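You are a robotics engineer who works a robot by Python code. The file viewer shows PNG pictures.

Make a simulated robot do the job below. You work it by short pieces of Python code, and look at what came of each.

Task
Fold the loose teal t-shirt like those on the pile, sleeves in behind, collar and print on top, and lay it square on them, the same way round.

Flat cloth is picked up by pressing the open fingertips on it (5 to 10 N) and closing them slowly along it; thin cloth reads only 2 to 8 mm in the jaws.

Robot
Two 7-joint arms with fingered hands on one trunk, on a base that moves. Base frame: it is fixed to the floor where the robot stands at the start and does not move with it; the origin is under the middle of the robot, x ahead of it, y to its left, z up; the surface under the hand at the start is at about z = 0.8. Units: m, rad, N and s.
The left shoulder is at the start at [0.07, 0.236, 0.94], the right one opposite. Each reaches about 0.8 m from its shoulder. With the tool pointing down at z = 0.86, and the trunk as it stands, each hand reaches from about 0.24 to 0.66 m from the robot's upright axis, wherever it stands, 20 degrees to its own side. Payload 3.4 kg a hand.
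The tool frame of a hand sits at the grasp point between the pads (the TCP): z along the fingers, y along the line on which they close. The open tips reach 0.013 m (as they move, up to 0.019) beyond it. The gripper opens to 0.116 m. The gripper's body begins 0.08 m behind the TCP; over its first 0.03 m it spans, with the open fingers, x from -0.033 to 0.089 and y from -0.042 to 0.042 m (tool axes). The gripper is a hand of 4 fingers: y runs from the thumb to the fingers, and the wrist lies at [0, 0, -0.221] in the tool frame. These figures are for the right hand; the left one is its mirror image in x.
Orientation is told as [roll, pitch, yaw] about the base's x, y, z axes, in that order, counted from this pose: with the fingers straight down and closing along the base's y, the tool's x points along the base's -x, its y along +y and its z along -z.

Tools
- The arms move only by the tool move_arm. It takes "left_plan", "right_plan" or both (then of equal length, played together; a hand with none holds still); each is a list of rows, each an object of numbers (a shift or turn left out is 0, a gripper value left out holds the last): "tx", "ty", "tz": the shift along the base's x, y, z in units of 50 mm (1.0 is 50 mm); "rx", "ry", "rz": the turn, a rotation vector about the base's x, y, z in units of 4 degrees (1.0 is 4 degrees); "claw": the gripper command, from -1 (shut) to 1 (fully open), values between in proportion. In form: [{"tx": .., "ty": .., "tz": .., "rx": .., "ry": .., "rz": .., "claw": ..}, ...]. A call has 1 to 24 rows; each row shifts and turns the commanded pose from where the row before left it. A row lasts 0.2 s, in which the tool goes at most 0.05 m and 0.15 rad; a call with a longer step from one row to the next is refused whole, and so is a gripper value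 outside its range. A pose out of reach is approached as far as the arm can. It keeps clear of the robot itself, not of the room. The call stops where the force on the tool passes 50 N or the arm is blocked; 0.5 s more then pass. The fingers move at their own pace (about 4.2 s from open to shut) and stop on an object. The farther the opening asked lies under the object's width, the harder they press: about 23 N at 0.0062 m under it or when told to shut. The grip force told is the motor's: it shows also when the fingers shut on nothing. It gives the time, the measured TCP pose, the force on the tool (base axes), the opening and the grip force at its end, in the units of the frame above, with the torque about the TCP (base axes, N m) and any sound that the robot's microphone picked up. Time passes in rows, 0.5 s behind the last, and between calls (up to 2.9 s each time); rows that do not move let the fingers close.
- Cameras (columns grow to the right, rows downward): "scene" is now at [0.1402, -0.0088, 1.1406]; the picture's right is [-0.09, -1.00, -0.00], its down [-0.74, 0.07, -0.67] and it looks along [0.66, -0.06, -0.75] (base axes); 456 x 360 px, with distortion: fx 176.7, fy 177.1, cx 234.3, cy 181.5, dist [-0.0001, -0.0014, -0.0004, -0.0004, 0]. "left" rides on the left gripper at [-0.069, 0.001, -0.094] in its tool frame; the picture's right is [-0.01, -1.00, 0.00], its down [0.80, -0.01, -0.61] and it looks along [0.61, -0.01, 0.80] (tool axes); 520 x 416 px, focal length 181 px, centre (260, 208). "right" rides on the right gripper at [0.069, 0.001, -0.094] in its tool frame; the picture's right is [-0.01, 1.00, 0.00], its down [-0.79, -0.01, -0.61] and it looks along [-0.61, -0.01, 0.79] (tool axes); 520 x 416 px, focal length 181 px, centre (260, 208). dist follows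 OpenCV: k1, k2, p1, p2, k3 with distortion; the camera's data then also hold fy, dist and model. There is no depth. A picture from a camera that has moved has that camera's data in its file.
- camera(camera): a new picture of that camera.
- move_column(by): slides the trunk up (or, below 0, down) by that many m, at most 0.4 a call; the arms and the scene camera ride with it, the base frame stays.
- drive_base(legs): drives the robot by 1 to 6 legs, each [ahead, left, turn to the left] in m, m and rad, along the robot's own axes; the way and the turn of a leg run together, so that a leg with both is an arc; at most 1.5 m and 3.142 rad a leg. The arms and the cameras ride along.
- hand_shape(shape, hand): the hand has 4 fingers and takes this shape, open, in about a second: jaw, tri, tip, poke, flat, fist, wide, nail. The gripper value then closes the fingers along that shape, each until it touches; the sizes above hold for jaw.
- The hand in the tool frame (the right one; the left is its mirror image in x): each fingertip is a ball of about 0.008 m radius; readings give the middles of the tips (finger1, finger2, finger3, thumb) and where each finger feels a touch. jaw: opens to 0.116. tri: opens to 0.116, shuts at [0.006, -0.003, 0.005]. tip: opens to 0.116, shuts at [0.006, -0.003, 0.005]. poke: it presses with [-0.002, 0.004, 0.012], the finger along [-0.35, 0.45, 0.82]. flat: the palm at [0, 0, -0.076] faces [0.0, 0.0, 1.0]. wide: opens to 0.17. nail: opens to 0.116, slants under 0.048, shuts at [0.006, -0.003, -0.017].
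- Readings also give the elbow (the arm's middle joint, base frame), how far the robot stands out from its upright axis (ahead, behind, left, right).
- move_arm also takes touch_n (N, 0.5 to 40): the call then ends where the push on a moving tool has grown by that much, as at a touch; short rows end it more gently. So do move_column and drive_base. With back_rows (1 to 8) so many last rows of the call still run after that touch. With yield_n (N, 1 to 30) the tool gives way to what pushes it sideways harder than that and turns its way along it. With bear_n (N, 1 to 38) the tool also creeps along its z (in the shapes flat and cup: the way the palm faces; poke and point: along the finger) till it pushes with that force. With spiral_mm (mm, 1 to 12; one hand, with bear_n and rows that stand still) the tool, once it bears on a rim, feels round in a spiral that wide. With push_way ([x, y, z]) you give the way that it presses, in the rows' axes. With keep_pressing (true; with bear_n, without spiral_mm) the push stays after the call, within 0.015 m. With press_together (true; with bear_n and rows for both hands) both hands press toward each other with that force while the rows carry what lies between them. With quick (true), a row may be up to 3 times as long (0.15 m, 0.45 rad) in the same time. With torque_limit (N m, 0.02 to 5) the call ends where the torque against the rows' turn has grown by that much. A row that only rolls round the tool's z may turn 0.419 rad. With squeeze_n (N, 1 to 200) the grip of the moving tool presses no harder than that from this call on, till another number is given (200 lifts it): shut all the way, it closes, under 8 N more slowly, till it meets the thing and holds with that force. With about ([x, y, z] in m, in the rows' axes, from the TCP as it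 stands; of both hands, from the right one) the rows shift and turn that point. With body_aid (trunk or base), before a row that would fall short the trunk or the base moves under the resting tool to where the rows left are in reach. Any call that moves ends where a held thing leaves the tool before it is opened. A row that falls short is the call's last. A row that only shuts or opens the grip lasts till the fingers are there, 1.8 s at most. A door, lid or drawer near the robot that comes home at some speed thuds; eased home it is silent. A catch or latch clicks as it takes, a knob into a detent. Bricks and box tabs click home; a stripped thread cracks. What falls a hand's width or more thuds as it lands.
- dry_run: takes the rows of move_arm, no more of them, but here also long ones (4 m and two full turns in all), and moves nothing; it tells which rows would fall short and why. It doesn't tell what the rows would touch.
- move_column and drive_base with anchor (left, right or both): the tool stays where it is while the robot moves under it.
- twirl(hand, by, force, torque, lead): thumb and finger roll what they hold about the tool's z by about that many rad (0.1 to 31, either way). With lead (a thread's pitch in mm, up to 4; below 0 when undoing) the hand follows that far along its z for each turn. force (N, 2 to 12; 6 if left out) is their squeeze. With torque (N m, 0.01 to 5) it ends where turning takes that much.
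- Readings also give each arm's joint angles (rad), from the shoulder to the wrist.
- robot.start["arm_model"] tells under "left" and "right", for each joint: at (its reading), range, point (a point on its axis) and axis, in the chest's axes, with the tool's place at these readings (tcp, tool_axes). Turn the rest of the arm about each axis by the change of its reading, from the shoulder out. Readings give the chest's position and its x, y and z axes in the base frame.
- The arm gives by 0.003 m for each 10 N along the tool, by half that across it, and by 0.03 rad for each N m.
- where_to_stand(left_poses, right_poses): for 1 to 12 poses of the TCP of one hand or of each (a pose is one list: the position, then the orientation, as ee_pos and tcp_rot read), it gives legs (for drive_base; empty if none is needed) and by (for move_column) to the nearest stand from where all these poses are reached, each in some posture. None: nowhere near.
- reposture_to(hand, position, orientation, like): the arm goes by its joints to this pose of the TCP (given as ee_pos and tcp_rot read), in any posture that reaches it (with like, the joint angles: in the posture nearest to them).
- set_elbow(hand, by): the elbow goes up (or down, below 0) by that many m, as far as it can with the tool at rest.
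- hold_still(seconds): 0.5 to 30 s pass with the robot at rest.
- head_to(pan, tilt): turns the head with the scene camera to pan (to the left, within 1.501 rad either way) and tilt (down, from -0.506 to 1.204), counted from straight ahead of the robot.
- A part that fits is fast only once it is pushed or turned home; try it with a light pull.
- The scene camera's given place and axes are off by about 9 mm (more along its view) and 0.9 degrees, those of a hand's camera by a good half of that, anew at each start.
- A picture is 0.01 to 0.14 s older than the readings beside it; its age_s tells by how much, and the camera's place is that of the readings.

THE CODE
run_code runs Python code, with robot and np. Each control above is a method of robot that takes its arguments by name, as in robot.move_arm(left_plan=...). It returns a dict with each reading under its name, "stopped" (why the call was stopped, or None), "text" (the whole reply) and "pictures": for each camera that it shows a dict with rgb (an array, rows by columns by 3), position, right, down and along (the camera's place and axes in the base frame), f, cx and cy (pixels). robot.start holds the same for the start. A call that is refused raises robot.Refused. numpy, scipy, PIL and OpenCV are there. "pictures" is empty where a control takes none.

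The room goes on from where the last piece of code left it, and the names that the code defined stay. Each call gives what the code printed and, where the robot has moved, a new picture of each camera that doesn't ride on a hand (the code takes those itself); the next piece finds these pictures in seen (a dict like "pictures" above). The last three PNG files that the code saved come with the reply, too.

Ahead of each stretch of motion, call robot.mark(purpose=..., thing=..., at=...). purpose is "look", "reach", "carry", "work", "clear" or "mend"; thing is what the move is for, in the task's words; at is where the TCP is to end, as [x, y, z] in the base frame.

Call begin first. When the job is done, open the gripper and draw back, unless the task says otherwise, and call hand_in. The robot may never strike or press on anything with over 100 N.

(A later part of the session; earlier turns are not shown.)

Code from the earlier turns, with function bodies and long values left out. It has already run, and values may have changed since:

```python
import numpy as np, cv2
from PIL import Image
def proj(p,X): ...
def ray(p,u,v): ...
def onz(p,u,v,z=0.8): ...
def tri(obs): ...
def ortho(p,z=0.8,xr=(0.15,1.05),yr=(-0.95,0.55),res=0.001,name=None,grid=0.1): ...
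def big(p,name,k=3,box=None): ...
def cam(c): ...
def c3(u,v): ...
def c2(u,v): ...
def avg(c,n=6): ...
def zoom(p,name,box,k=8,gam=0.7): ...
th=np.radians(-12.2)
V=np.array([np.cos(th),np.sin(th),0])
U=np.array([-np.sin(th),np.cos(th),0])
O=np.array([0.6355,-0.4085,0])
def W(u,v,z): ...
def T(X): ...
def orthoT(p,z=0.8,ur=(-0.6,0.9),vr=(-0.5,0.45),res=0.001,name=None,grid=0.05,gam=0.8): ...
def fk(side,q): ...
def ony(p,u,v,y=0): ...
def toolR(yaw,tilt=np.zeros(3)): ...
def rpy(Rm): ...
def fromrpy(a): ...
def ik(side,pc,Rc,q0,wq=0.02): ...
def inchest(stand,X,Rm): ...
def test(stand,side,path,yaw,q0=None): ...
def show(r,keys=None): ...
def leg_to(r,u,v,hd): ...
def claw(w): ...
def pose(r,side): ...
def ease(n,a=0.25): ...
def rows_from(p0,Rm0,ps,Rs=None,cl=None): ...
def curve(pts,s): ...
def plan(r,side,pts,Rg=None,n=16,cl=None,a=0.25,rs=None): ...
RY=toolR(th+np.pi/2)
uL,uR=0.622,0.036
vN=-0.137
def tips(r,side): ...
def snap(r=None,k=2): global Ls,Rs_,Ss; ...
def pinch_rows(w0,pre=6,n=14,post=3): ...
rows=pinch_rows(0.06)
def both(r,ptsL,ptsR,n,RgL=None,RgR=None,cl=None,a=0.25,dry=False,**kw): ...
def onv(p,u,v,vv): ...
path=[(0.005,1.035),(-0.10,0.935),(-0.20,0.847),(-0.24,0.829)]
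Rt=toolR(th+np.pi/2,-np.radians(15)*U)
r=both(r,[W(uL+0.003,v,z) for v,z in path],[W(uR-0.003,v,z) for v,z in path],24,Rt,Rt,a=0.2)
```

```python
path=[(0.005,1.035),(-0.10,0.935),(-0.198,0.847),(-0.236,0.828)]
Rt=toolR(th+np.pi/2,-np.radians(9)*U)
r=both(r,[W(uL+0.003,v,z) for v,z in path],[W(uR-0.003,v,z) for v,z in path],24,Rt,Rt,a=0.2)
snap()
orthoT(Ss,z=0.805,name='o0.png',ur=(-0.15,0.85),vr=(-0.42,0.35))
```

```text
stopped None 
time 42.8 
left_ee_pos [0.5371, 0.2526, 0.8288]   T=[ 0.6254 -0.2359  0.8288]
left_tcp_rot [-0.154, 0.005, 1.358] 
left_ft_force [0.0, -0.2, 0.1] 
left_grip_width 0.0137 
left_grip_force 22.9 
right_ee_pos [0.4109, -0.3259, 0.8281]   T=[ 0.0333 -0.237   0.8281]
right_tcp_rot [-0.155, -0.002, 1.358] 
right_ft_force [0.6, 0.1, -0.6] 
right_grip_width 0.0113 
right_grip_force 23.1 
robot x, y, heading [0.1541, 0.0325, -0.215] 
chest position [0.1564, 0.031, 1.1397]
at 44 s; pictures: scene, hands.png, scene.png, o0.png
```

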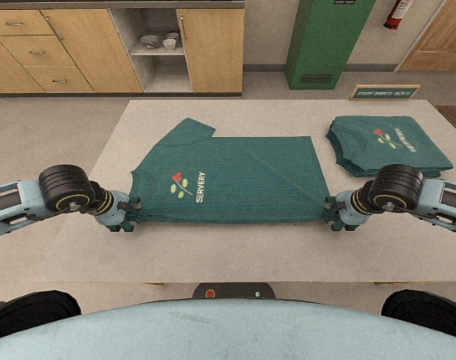

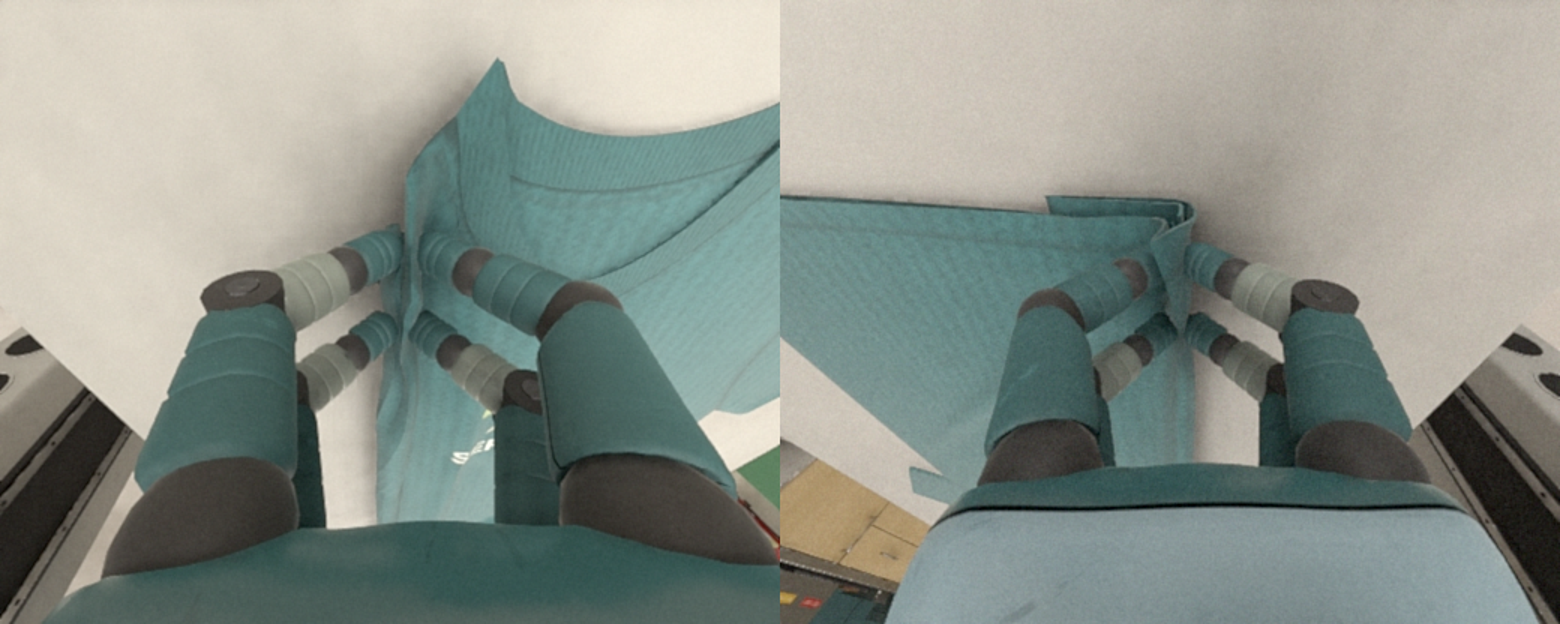

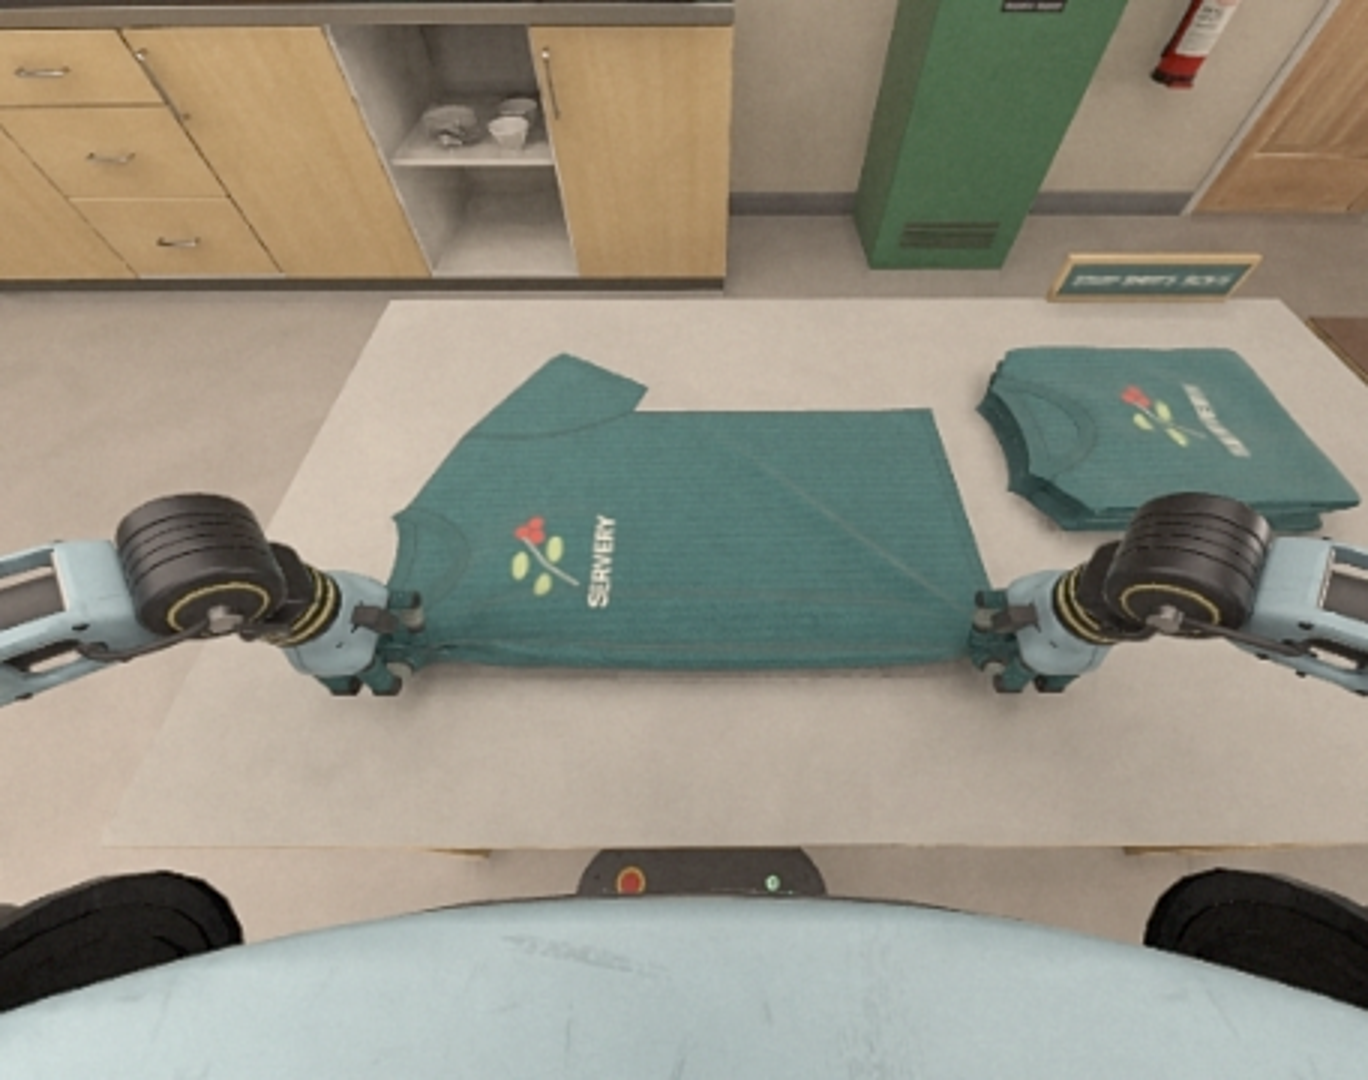

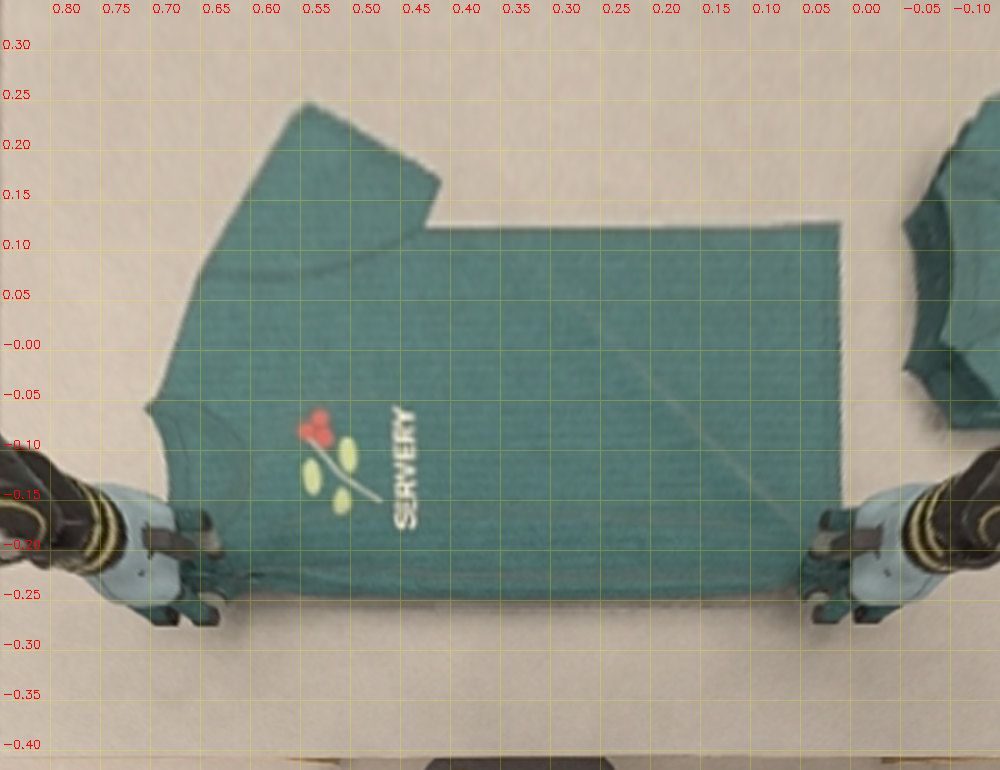

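```python
robot.mark(purpose='clear',thing='loose teal t-shirt: near fold',at=W(uL,-0.22,0.88).round(3).tolist())
op=[dict(claw=claw(0.06),tz=0.02) for _ in range(6)]
r0=r
def shifted(r,dz):
    q=dict(r)
    for s in('left','right'): q[s+'_ee_pos']=np.array(r[s+'_ee_pos'])+[0,0,dz]
    return q
q=shifted(r,0.006)
uL2,uR2=0.628,0.046
lp=op+plan(q,'left',[W(uL+0.003,-0.232,0.875),W(uL2,-0.12,0.89),W(uL2,0.0,0.85)],RY,16,None,rs=(0,0.5))
rp=op+plan(q,'right',[W(uR-0.003,-0.232,0.875),W(uR2,-0.12,0.89),W(uR2,0.0,0.85)],RY,16,None,rs=(0,0.5))
d=robot.dry_run(left_plan=lp,right_plan=rp)['text']; print(d)
if d.startswith('every'):
    r=robot.move_arm(left_plan=lp,right_plan=rp); show(r); snap()
    orthoT(Ss,z=0.805,name='o0.png',ur=(-0.15,0.85),vr=(-0.42,0.35))
```

```text
every row is in reach
left fingertips at the last pose, as now bent (base frame): [[0.765, 0.226, 0.848], [0.756, 0.189, 0.848], [0.774, 0.185, 0.847], [0.783, 0.221, 0.847]]
right fingertips at the last pose, as now bent (base frame): [[0.636, -0.381, 0.848], [0.642, -0.343, 0.847], [0.657, -0.347, 0.847], [0.65, -0.383, 0.848]]
stopped None 
time 48.6 
left_ee_pos [0.769, 0.2052, 0.8494]   T=[6.281e-01 8.000e-04 8.494e-01]
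left_tcp_rot [-0.002, 0.002, 1.356] 
left_ft_force [-1.3, 0.4, -1.3] 
left_grip_width 0.0603 
left_grip_force 0.0 
right_ee_pos [0.6453, -0.3633, 0.8492]   T=[0.0463 0.     0.8492]
right_tcp_rot [-0.007, 0.002, 1.358] 
right_ft_force [0.2, 0.0, -0.1] 
right_grip_width 0.0599 
right_grip_force 0.0 
robot x, y, heading [0.1541, 0.0325, -0.215] 
chest position [0.1589, 0.0305, 1.1385]
at 49 s; pictures: scene, hands.png, scene.png, o0.png
```

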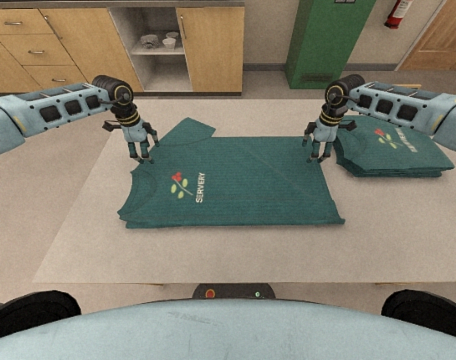

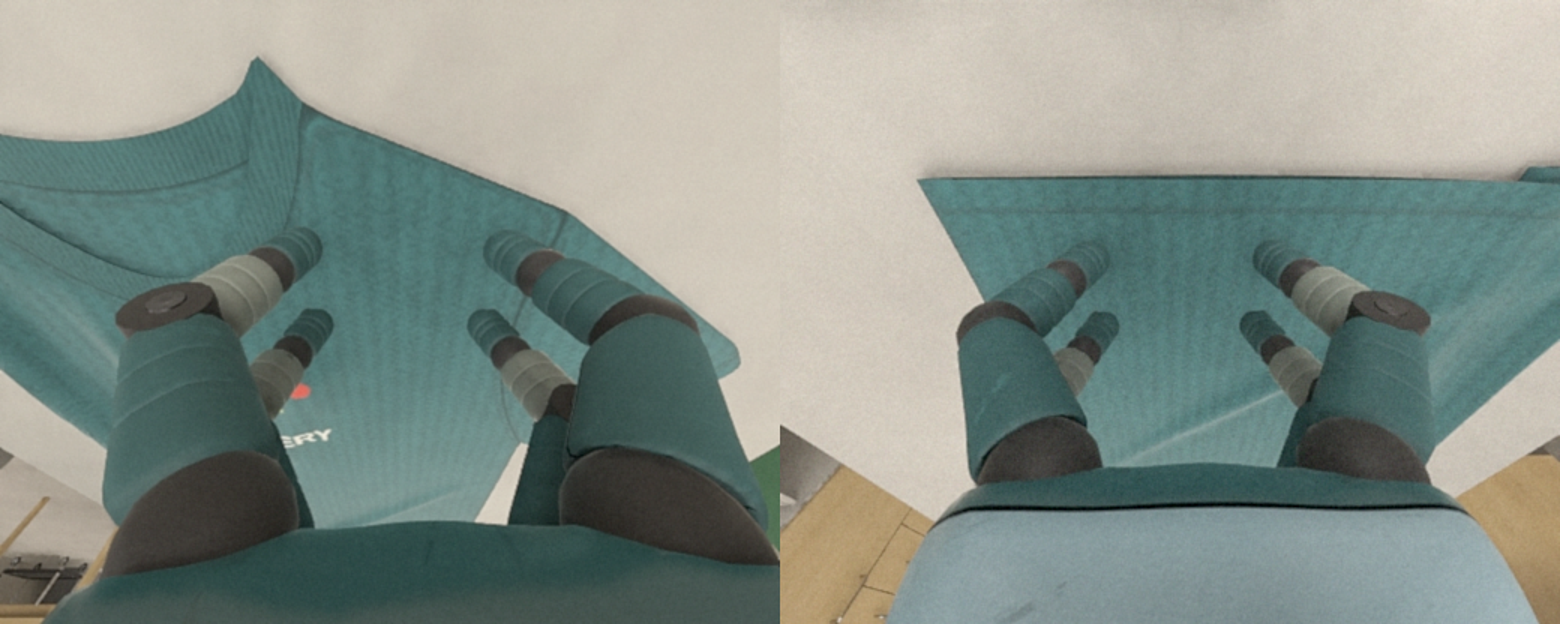

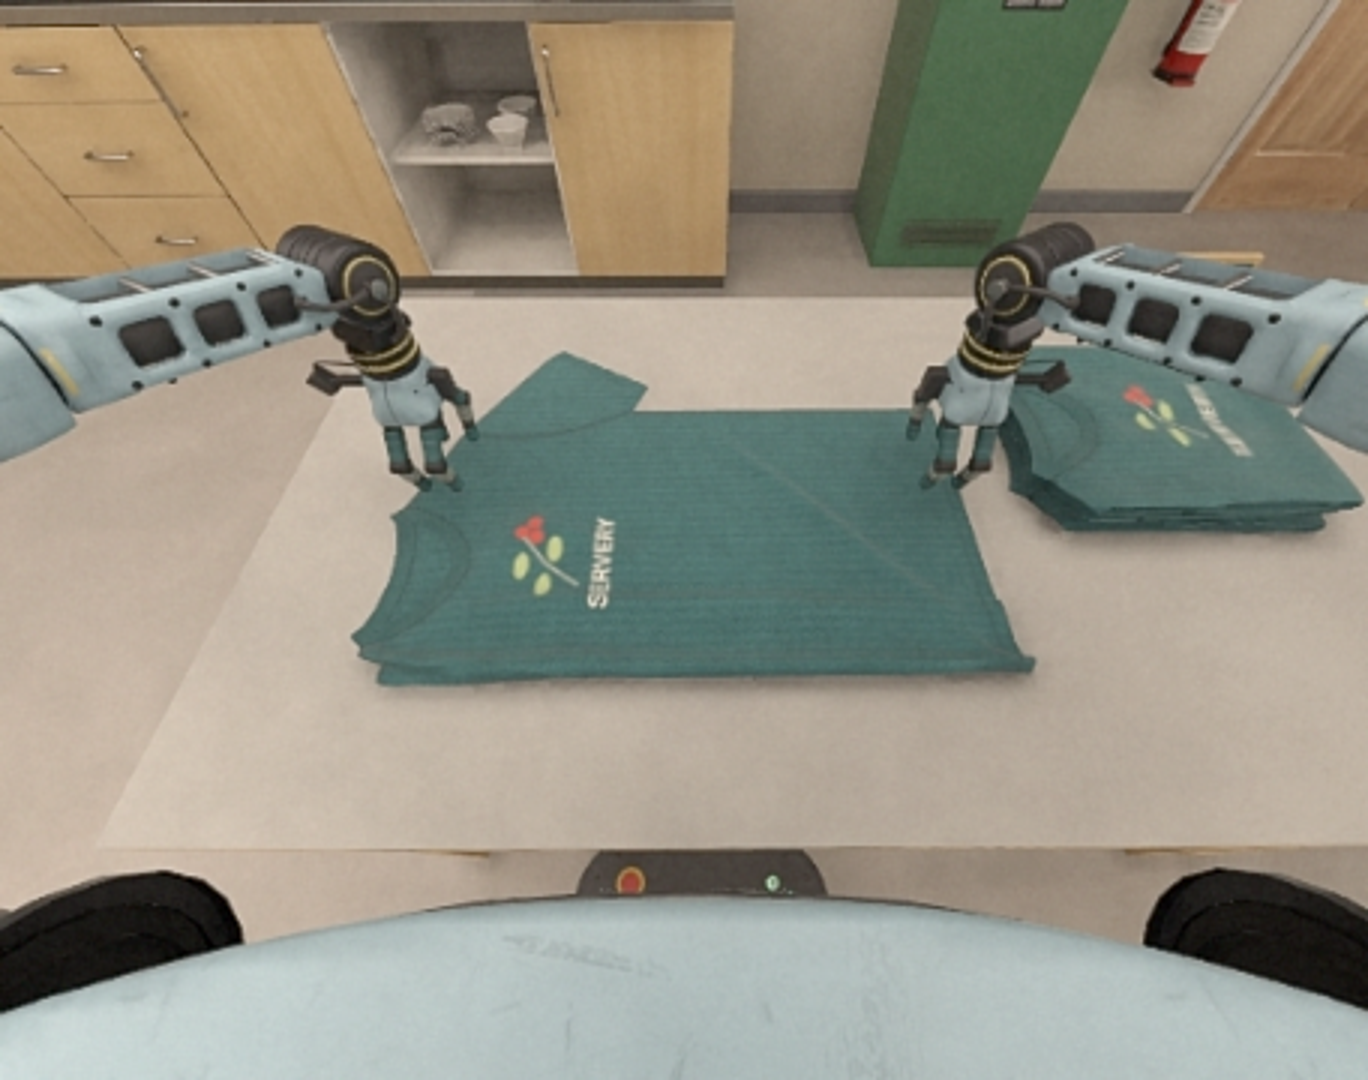

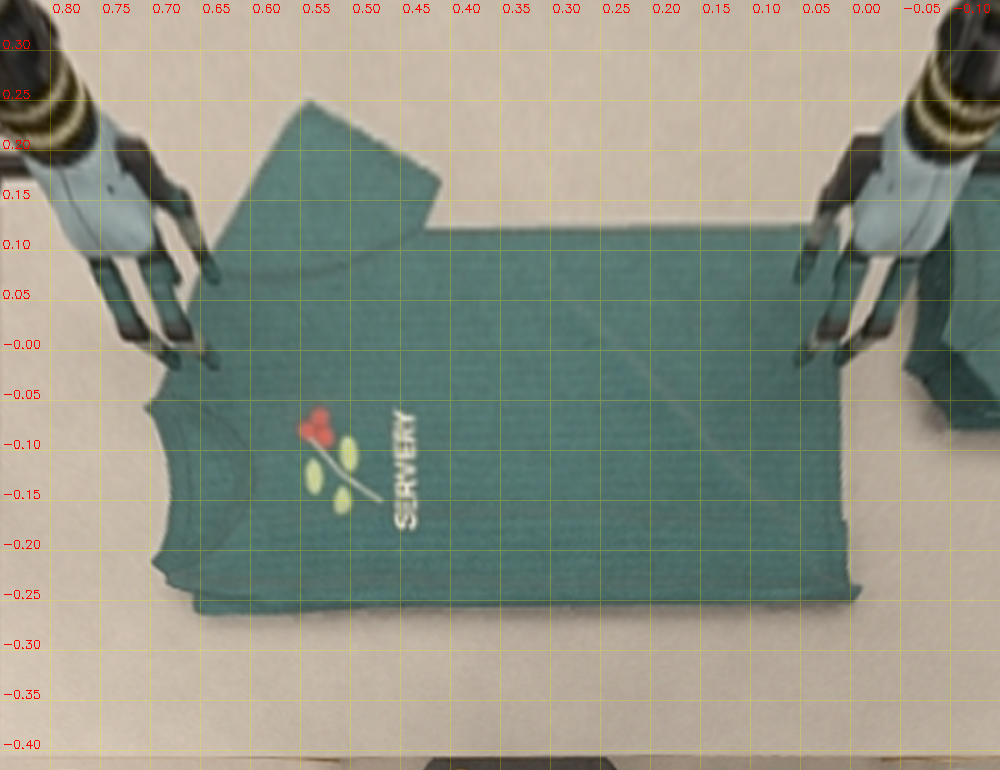

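```python
Sa=avg('scene',10); La=avg('left',4); Ra=avg('right',4)
zoom(Sa,'z0.png',(105,150,215,240),10,0.6)
zoom(Sa,'z1.png',(270,150,370,240),10,0.6)
a=orthoT(La,z=0.803,ur=(0.42,0.77),vr=(-0.2,0.17),res=0.0005,grid=0.02); b=orthoT(Ra,z=0.803,ur=(-0.1,0.25),vr=(-0.2,0.17),res=0.0005,grid=0.02)
Image.fromarray(np.hstack([a,b])).save('o1.png')
```

```text
at 49 s; pictures: z0.png, z1.png, o1.png
```

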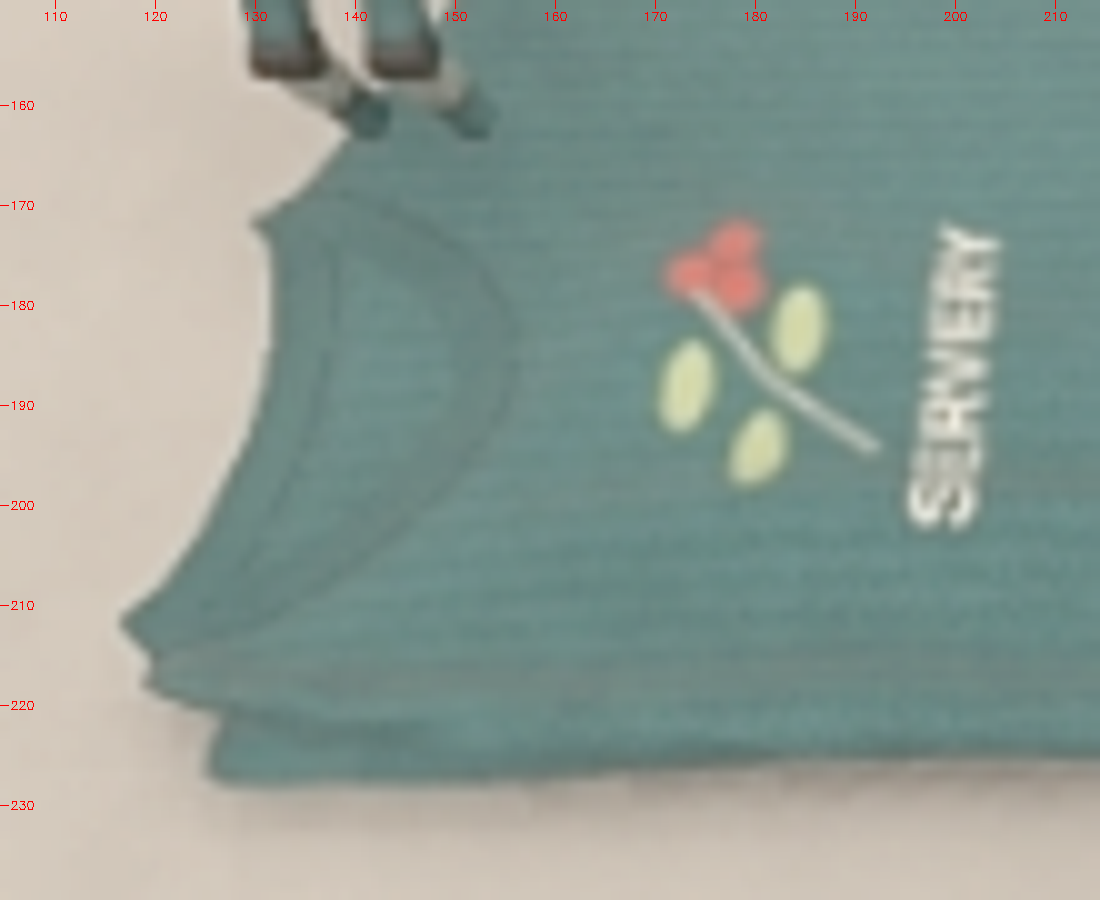

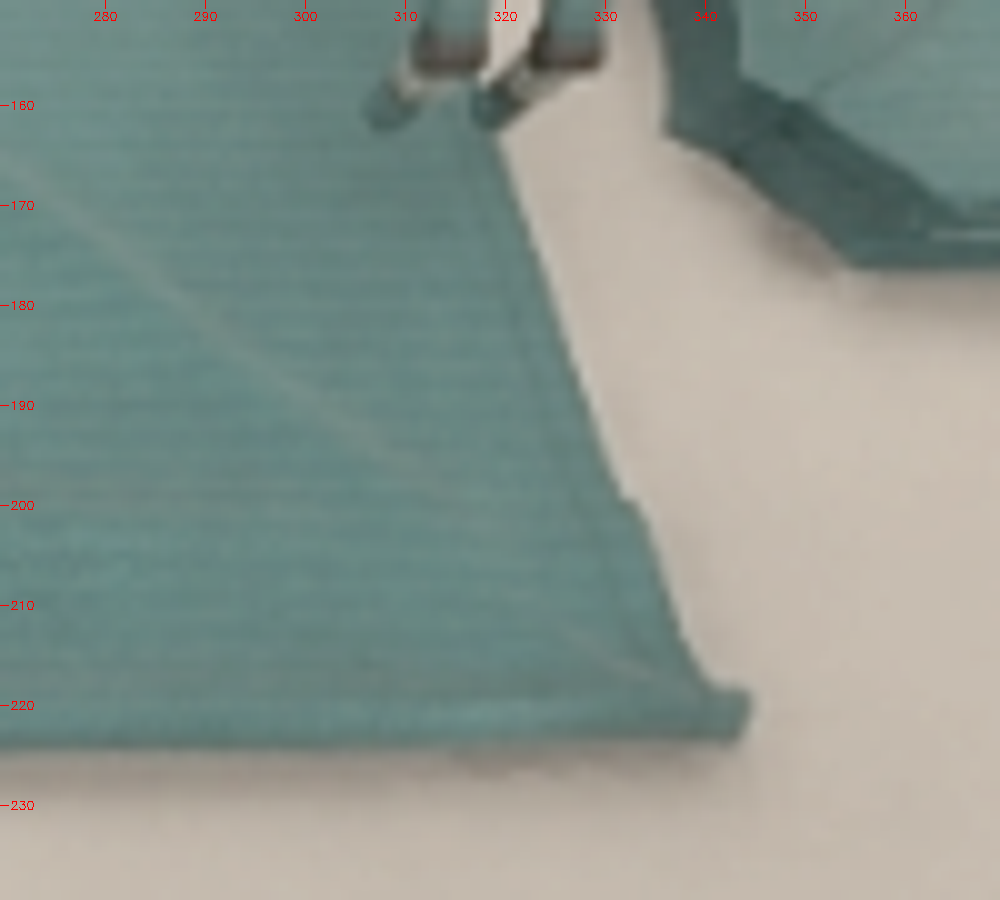

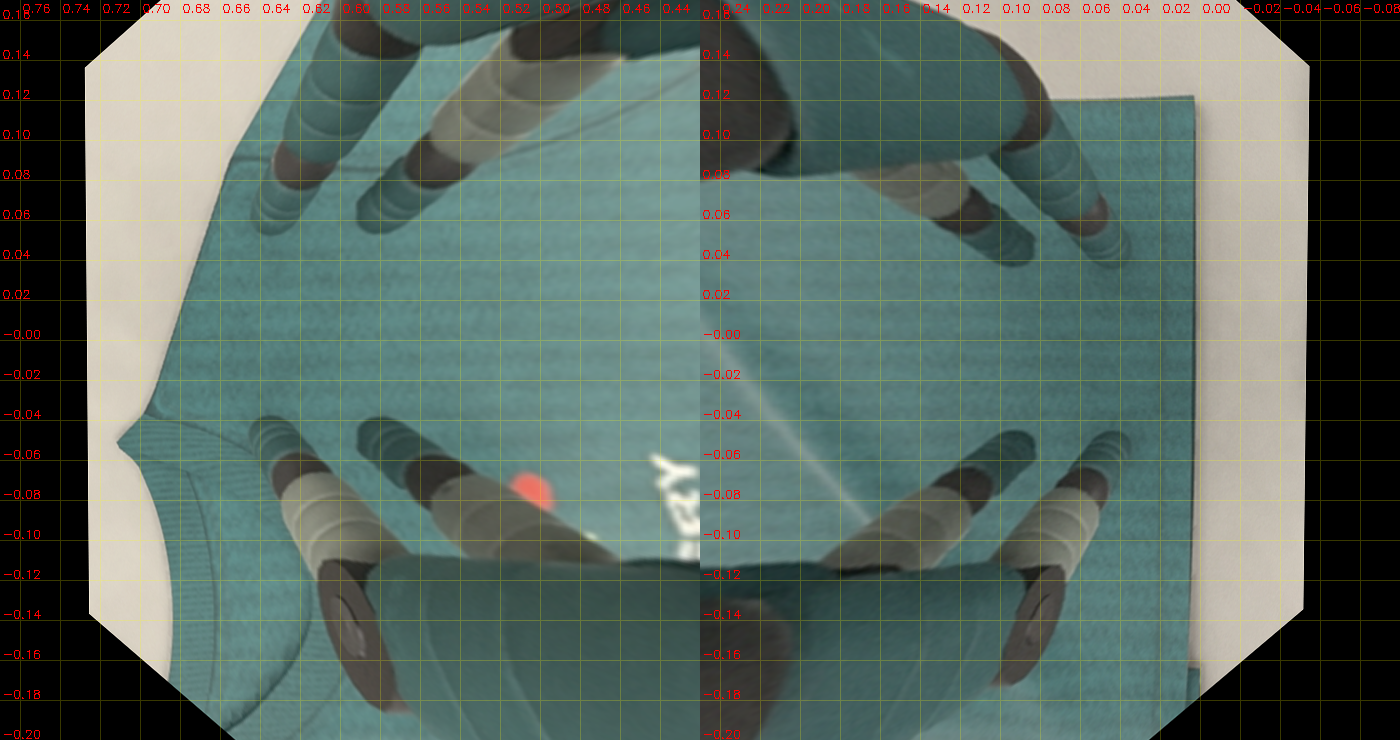

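```python
uL2,uR2=0.626,0.044; vL2,vR2=0.008,0.014; w0=0.052
robot.mark(purpose='reach',thing='loose teal t-shirt, far fold line at shoulder and hem',at=W(uL2,vL2,0.816).round(3).tolist())
r=both(r,[W(uL2,vL2,0.83),W(uL2,vL2,0.817)],[W(uR2,vR2,0.83),W(uR2,vR2,0.817)],6,RY,RY,cl=claw(w0),a=0.4)
robot.mark(purpose='work',thing='loose teal t-shirt: pinch the far fold line',at=W(uL2,vL2-0.02,0.814).round(3).tolist())
def pinch_shift(w0,dirv,pre=5,n=12,wend=0.011,post=3):
    st=(w0-wend)/n; d=dirv*st/2/0.05
    return [dict(tz=0.0) for _ in range(pre)]+[dict(tx=float(d[0]),ty=float(d[1]),claw=claw(w0-st*(i+1))) for i in range(n)]+[dict(claw=-1.0) for _ in range(post)]
rows=pinch_shift(w0,-V)
r=robot.move_arm(left_plan=rows,right_plan=rows,bear_n=7); show(r)
snap(); orthoT(Ss,z=0.805,name='o0.png',ur=(-0.15,0.85),vr=(-0.42,0.35))
```

```text
stopped None 
time 50.2 
left_ee_pos [0.7758, 0.2021, 0.8175]   T=[0.6265 0.0081 0.8175]
left_tcp_rot [-0.003, 0.002, 1.358] 
left_ft_force [-0.2, 0.3, -1.4] 
left_grip_width 0.0518 
left_grip_force 0.1 
right_ee_pos [0.6593, -0.3687, 0.817]   T=[0.0439 0.0149 0.817 ]
right_tcp_rot [0.004, 0.002, 1.358] 
right_ft_force [-0.3, 0.0, 0.1] 
right_grip_width 0.0511 
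right_grip_force 0.0 
robot x, y, heading [0.1541, 0.0325, -0.215] 
chest position [0.1588, 0.0305, 1.1385] 
stopped None 
time 54.3 
left_ee_pos [0.755, 0.2063, 0.8134]   T=[ 0.6262 -0.0131  0.8134]
left_tcp_rot [-0.002, 0.003, 1.356] 
left_ft_force [1.6, -1.3, 7.0] 
left_grip_width 0.0166 
left_grip_force 23.2 
right_ee_pos [0.6395, -0.3638, 0.8128]   T=[ 0.0445 -0.0055  0.8128]
right_tcp_rot [-0.004, 0.0, 1.358] 
right_ft_force [2.2, 0.4, 7.9] 
right_grip_width 0.0139 
right_grip_force 23.3 
robot x, y, heading [0.1541, 0.0325, -0.215] 
chest position [0.1573, 0.031, 1.1385]
at 54 s; pictures: scene, hands.png, scene.png, o0.png
```

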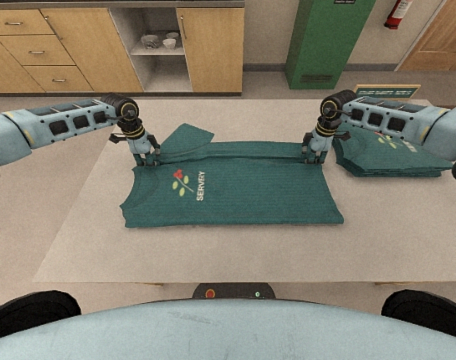

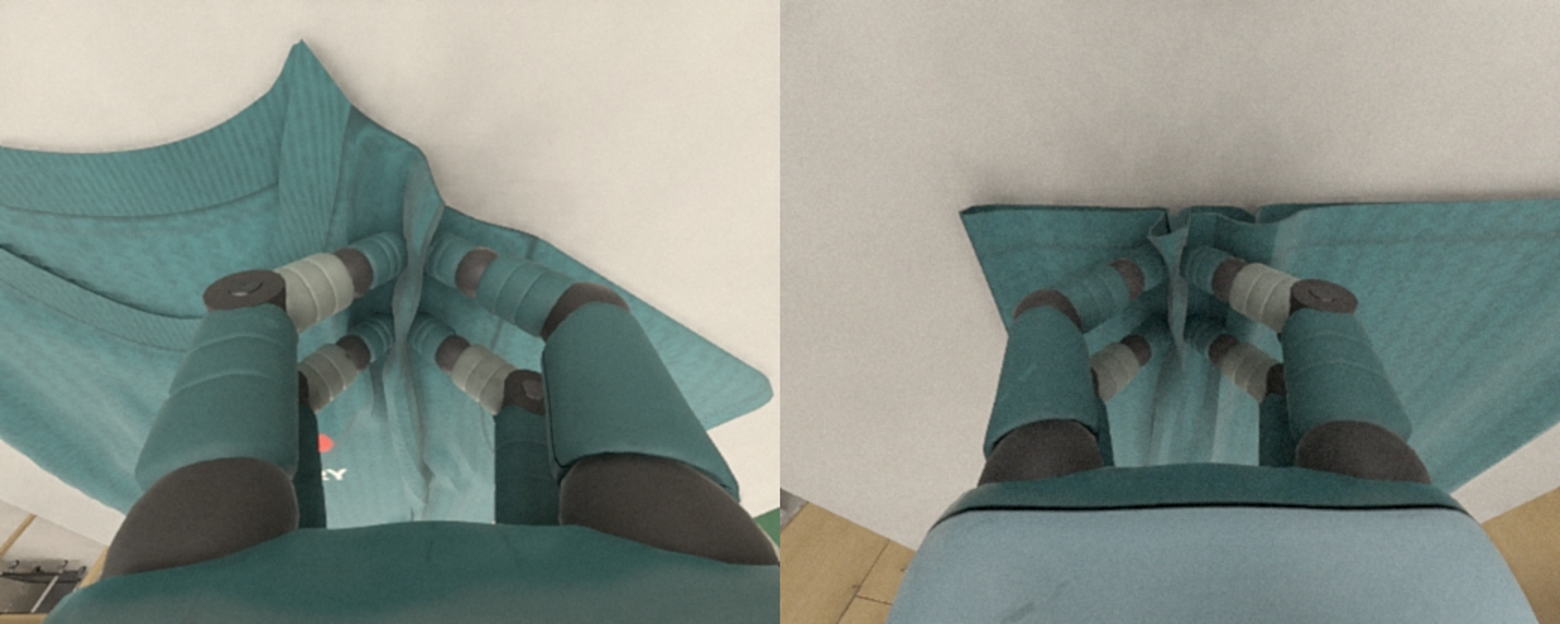

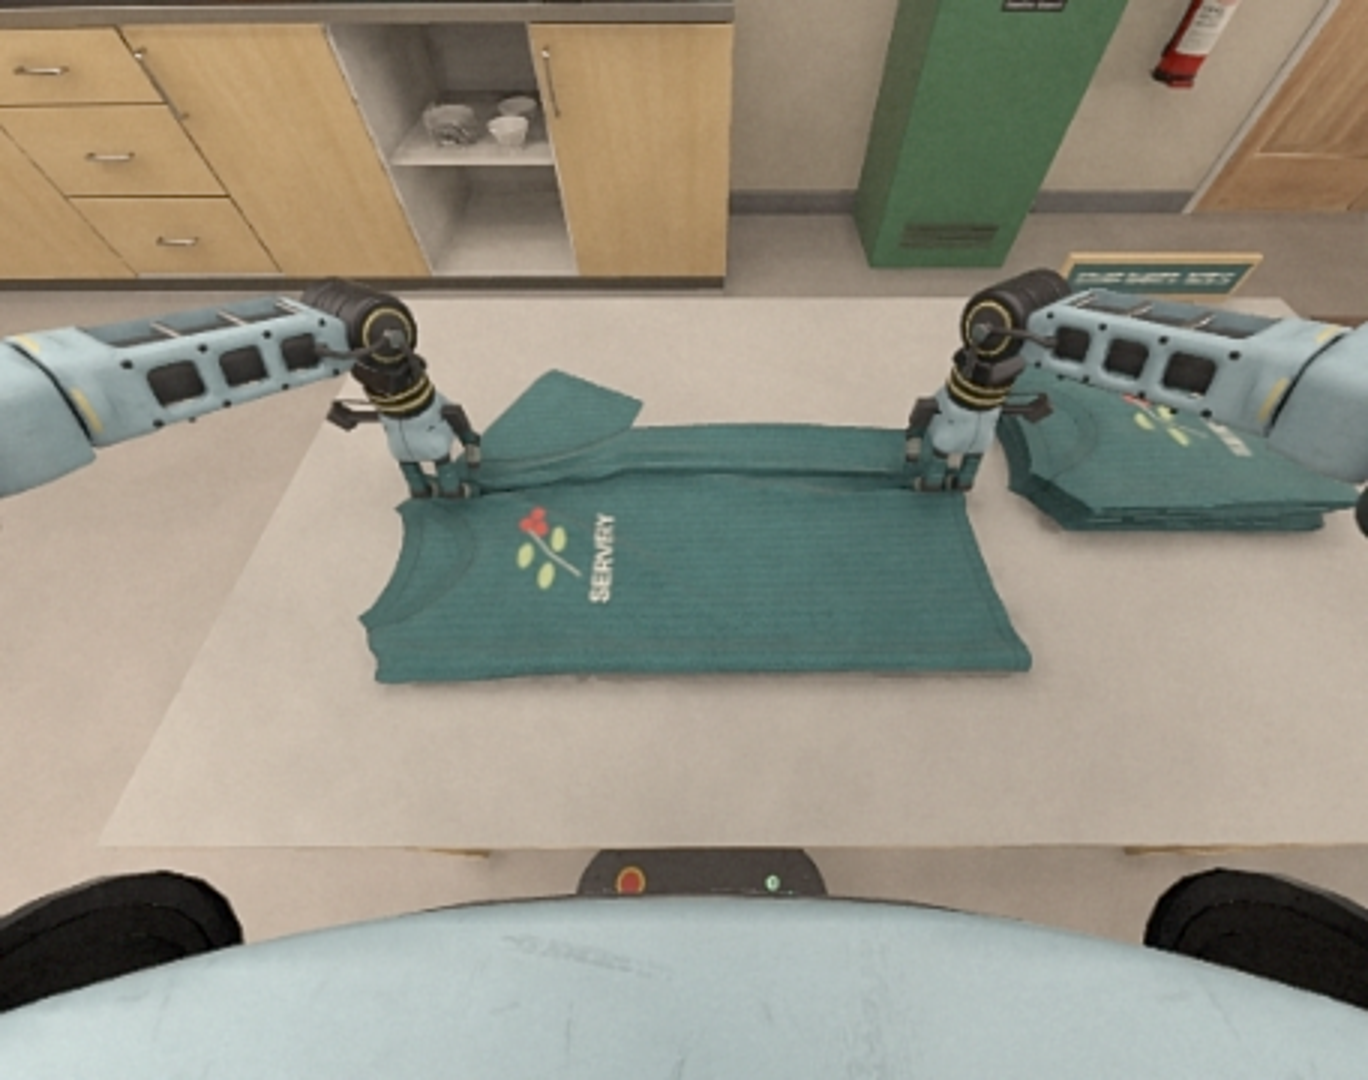

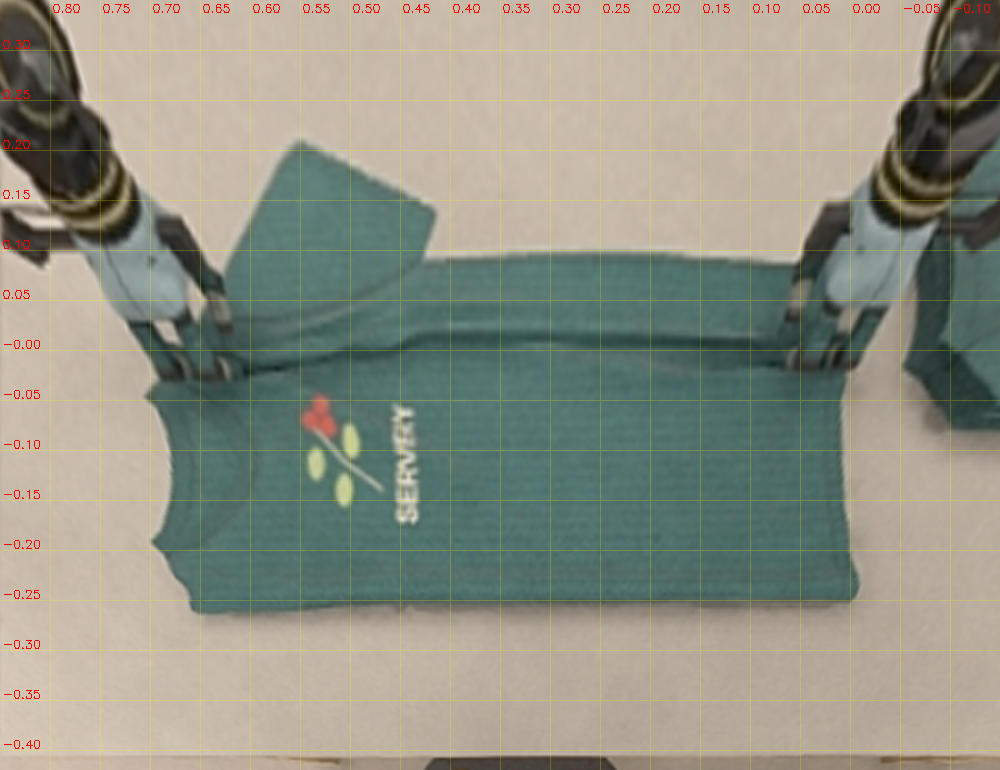

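```python
robot.mark(purpose='work',thing='loose teal t-shirt: fold the far side and sleeve under',at=W(uL2,-0.225,1.06).round(3).tolist())
path=[(-0.006,0.84),(-0.10,0.95),(-0.218,1.06)]
r=both(r,[W(uL2+0.003,v-0.013,z) for v,z in path],[W(uR2-0.003,v-0.006,z) for v,z in path],22,RY,RY,a=0.25)
snap()
```

```text
stopped None 
time 59.5 
left_ee_pos [0.5427, 0.255, 1.0565]   T=[ 0.6289 -0.2309  1.0565]
left_tcp_rot [0.002, 0.0, 1.358] 
left_ft_force [-0.1, 0.3, -0.5] 
left_grip_width 0.0164 
left_grip_force 22.9 
right_ee_pos [0.4243, -0.3214, 1.0564]   T=[ 0.0405 -0.2248  1.0564]
right_tcp_rot [0.003, 0.0, 1.358] 
right_ft_force [0.2, 0.1, -1.4] 
right_grip_width 0.0133 
right_grip_force 22.9 
robot x, y, heading [0.1541, 0.0325, -0.215] 
chest position [0.1569, 0.0309, 1.1393]
at 60 s; pictures: scene, hands.png, scene.png
```

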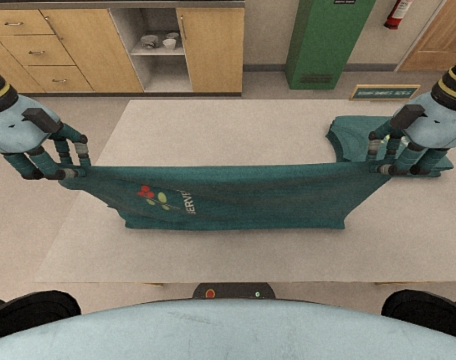

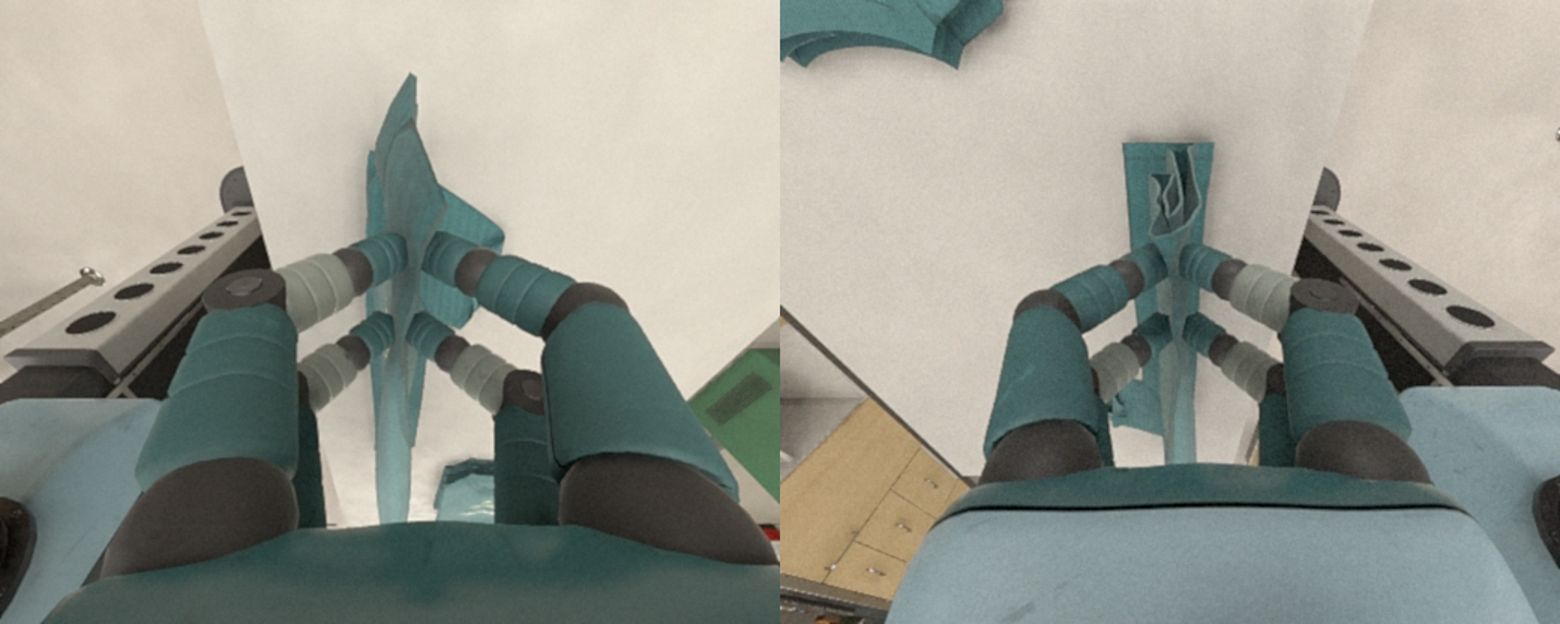

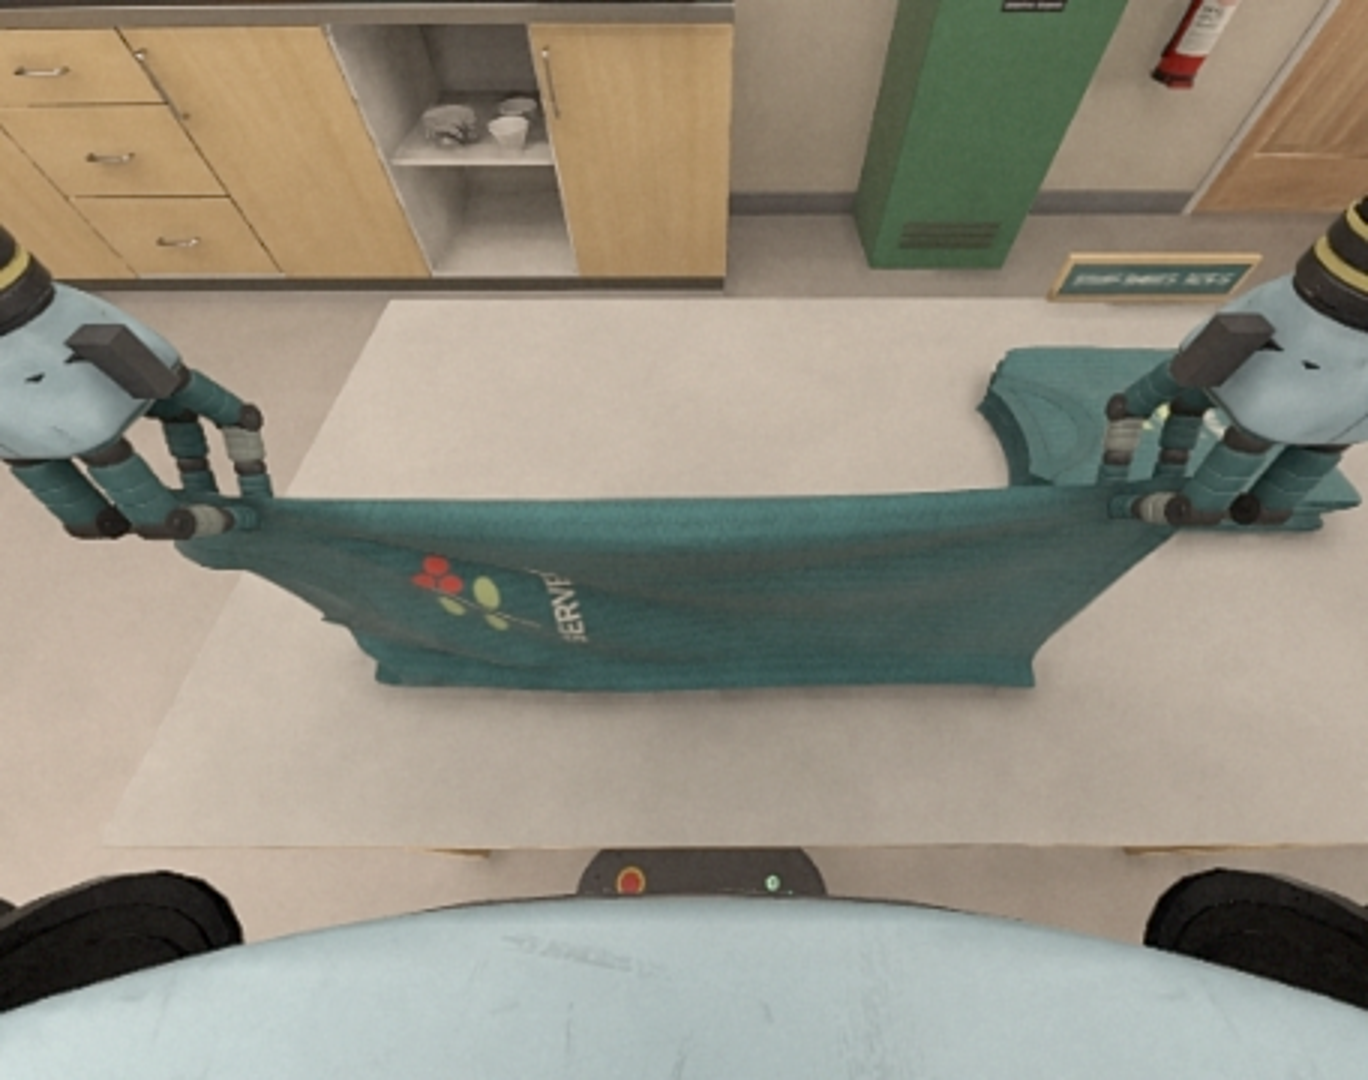

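```python
La=avg('left',8); Ra=avg('right',8)
zoom(La,'z0.png',(215,90,375,310),5,0.75)
zoom(Ra,'z1.png',(195,80,315,310),5,0.6)
a=orthoT(La,z=0.803,ur=(0.25,0.75),vr=(-0.33,0.07),res=0.0007,grid=0.02); b=orthoT(Ra,z=0.803,ur=(-0.1,0.7),vr=(-0.33,0.07),res=0.0007,grid=0.05)
Image.fromarray(np.hstack([a,b])).save('o1.png')
```

```text
at 66 s; pictures: z0.png, z1.png, o1.png
```

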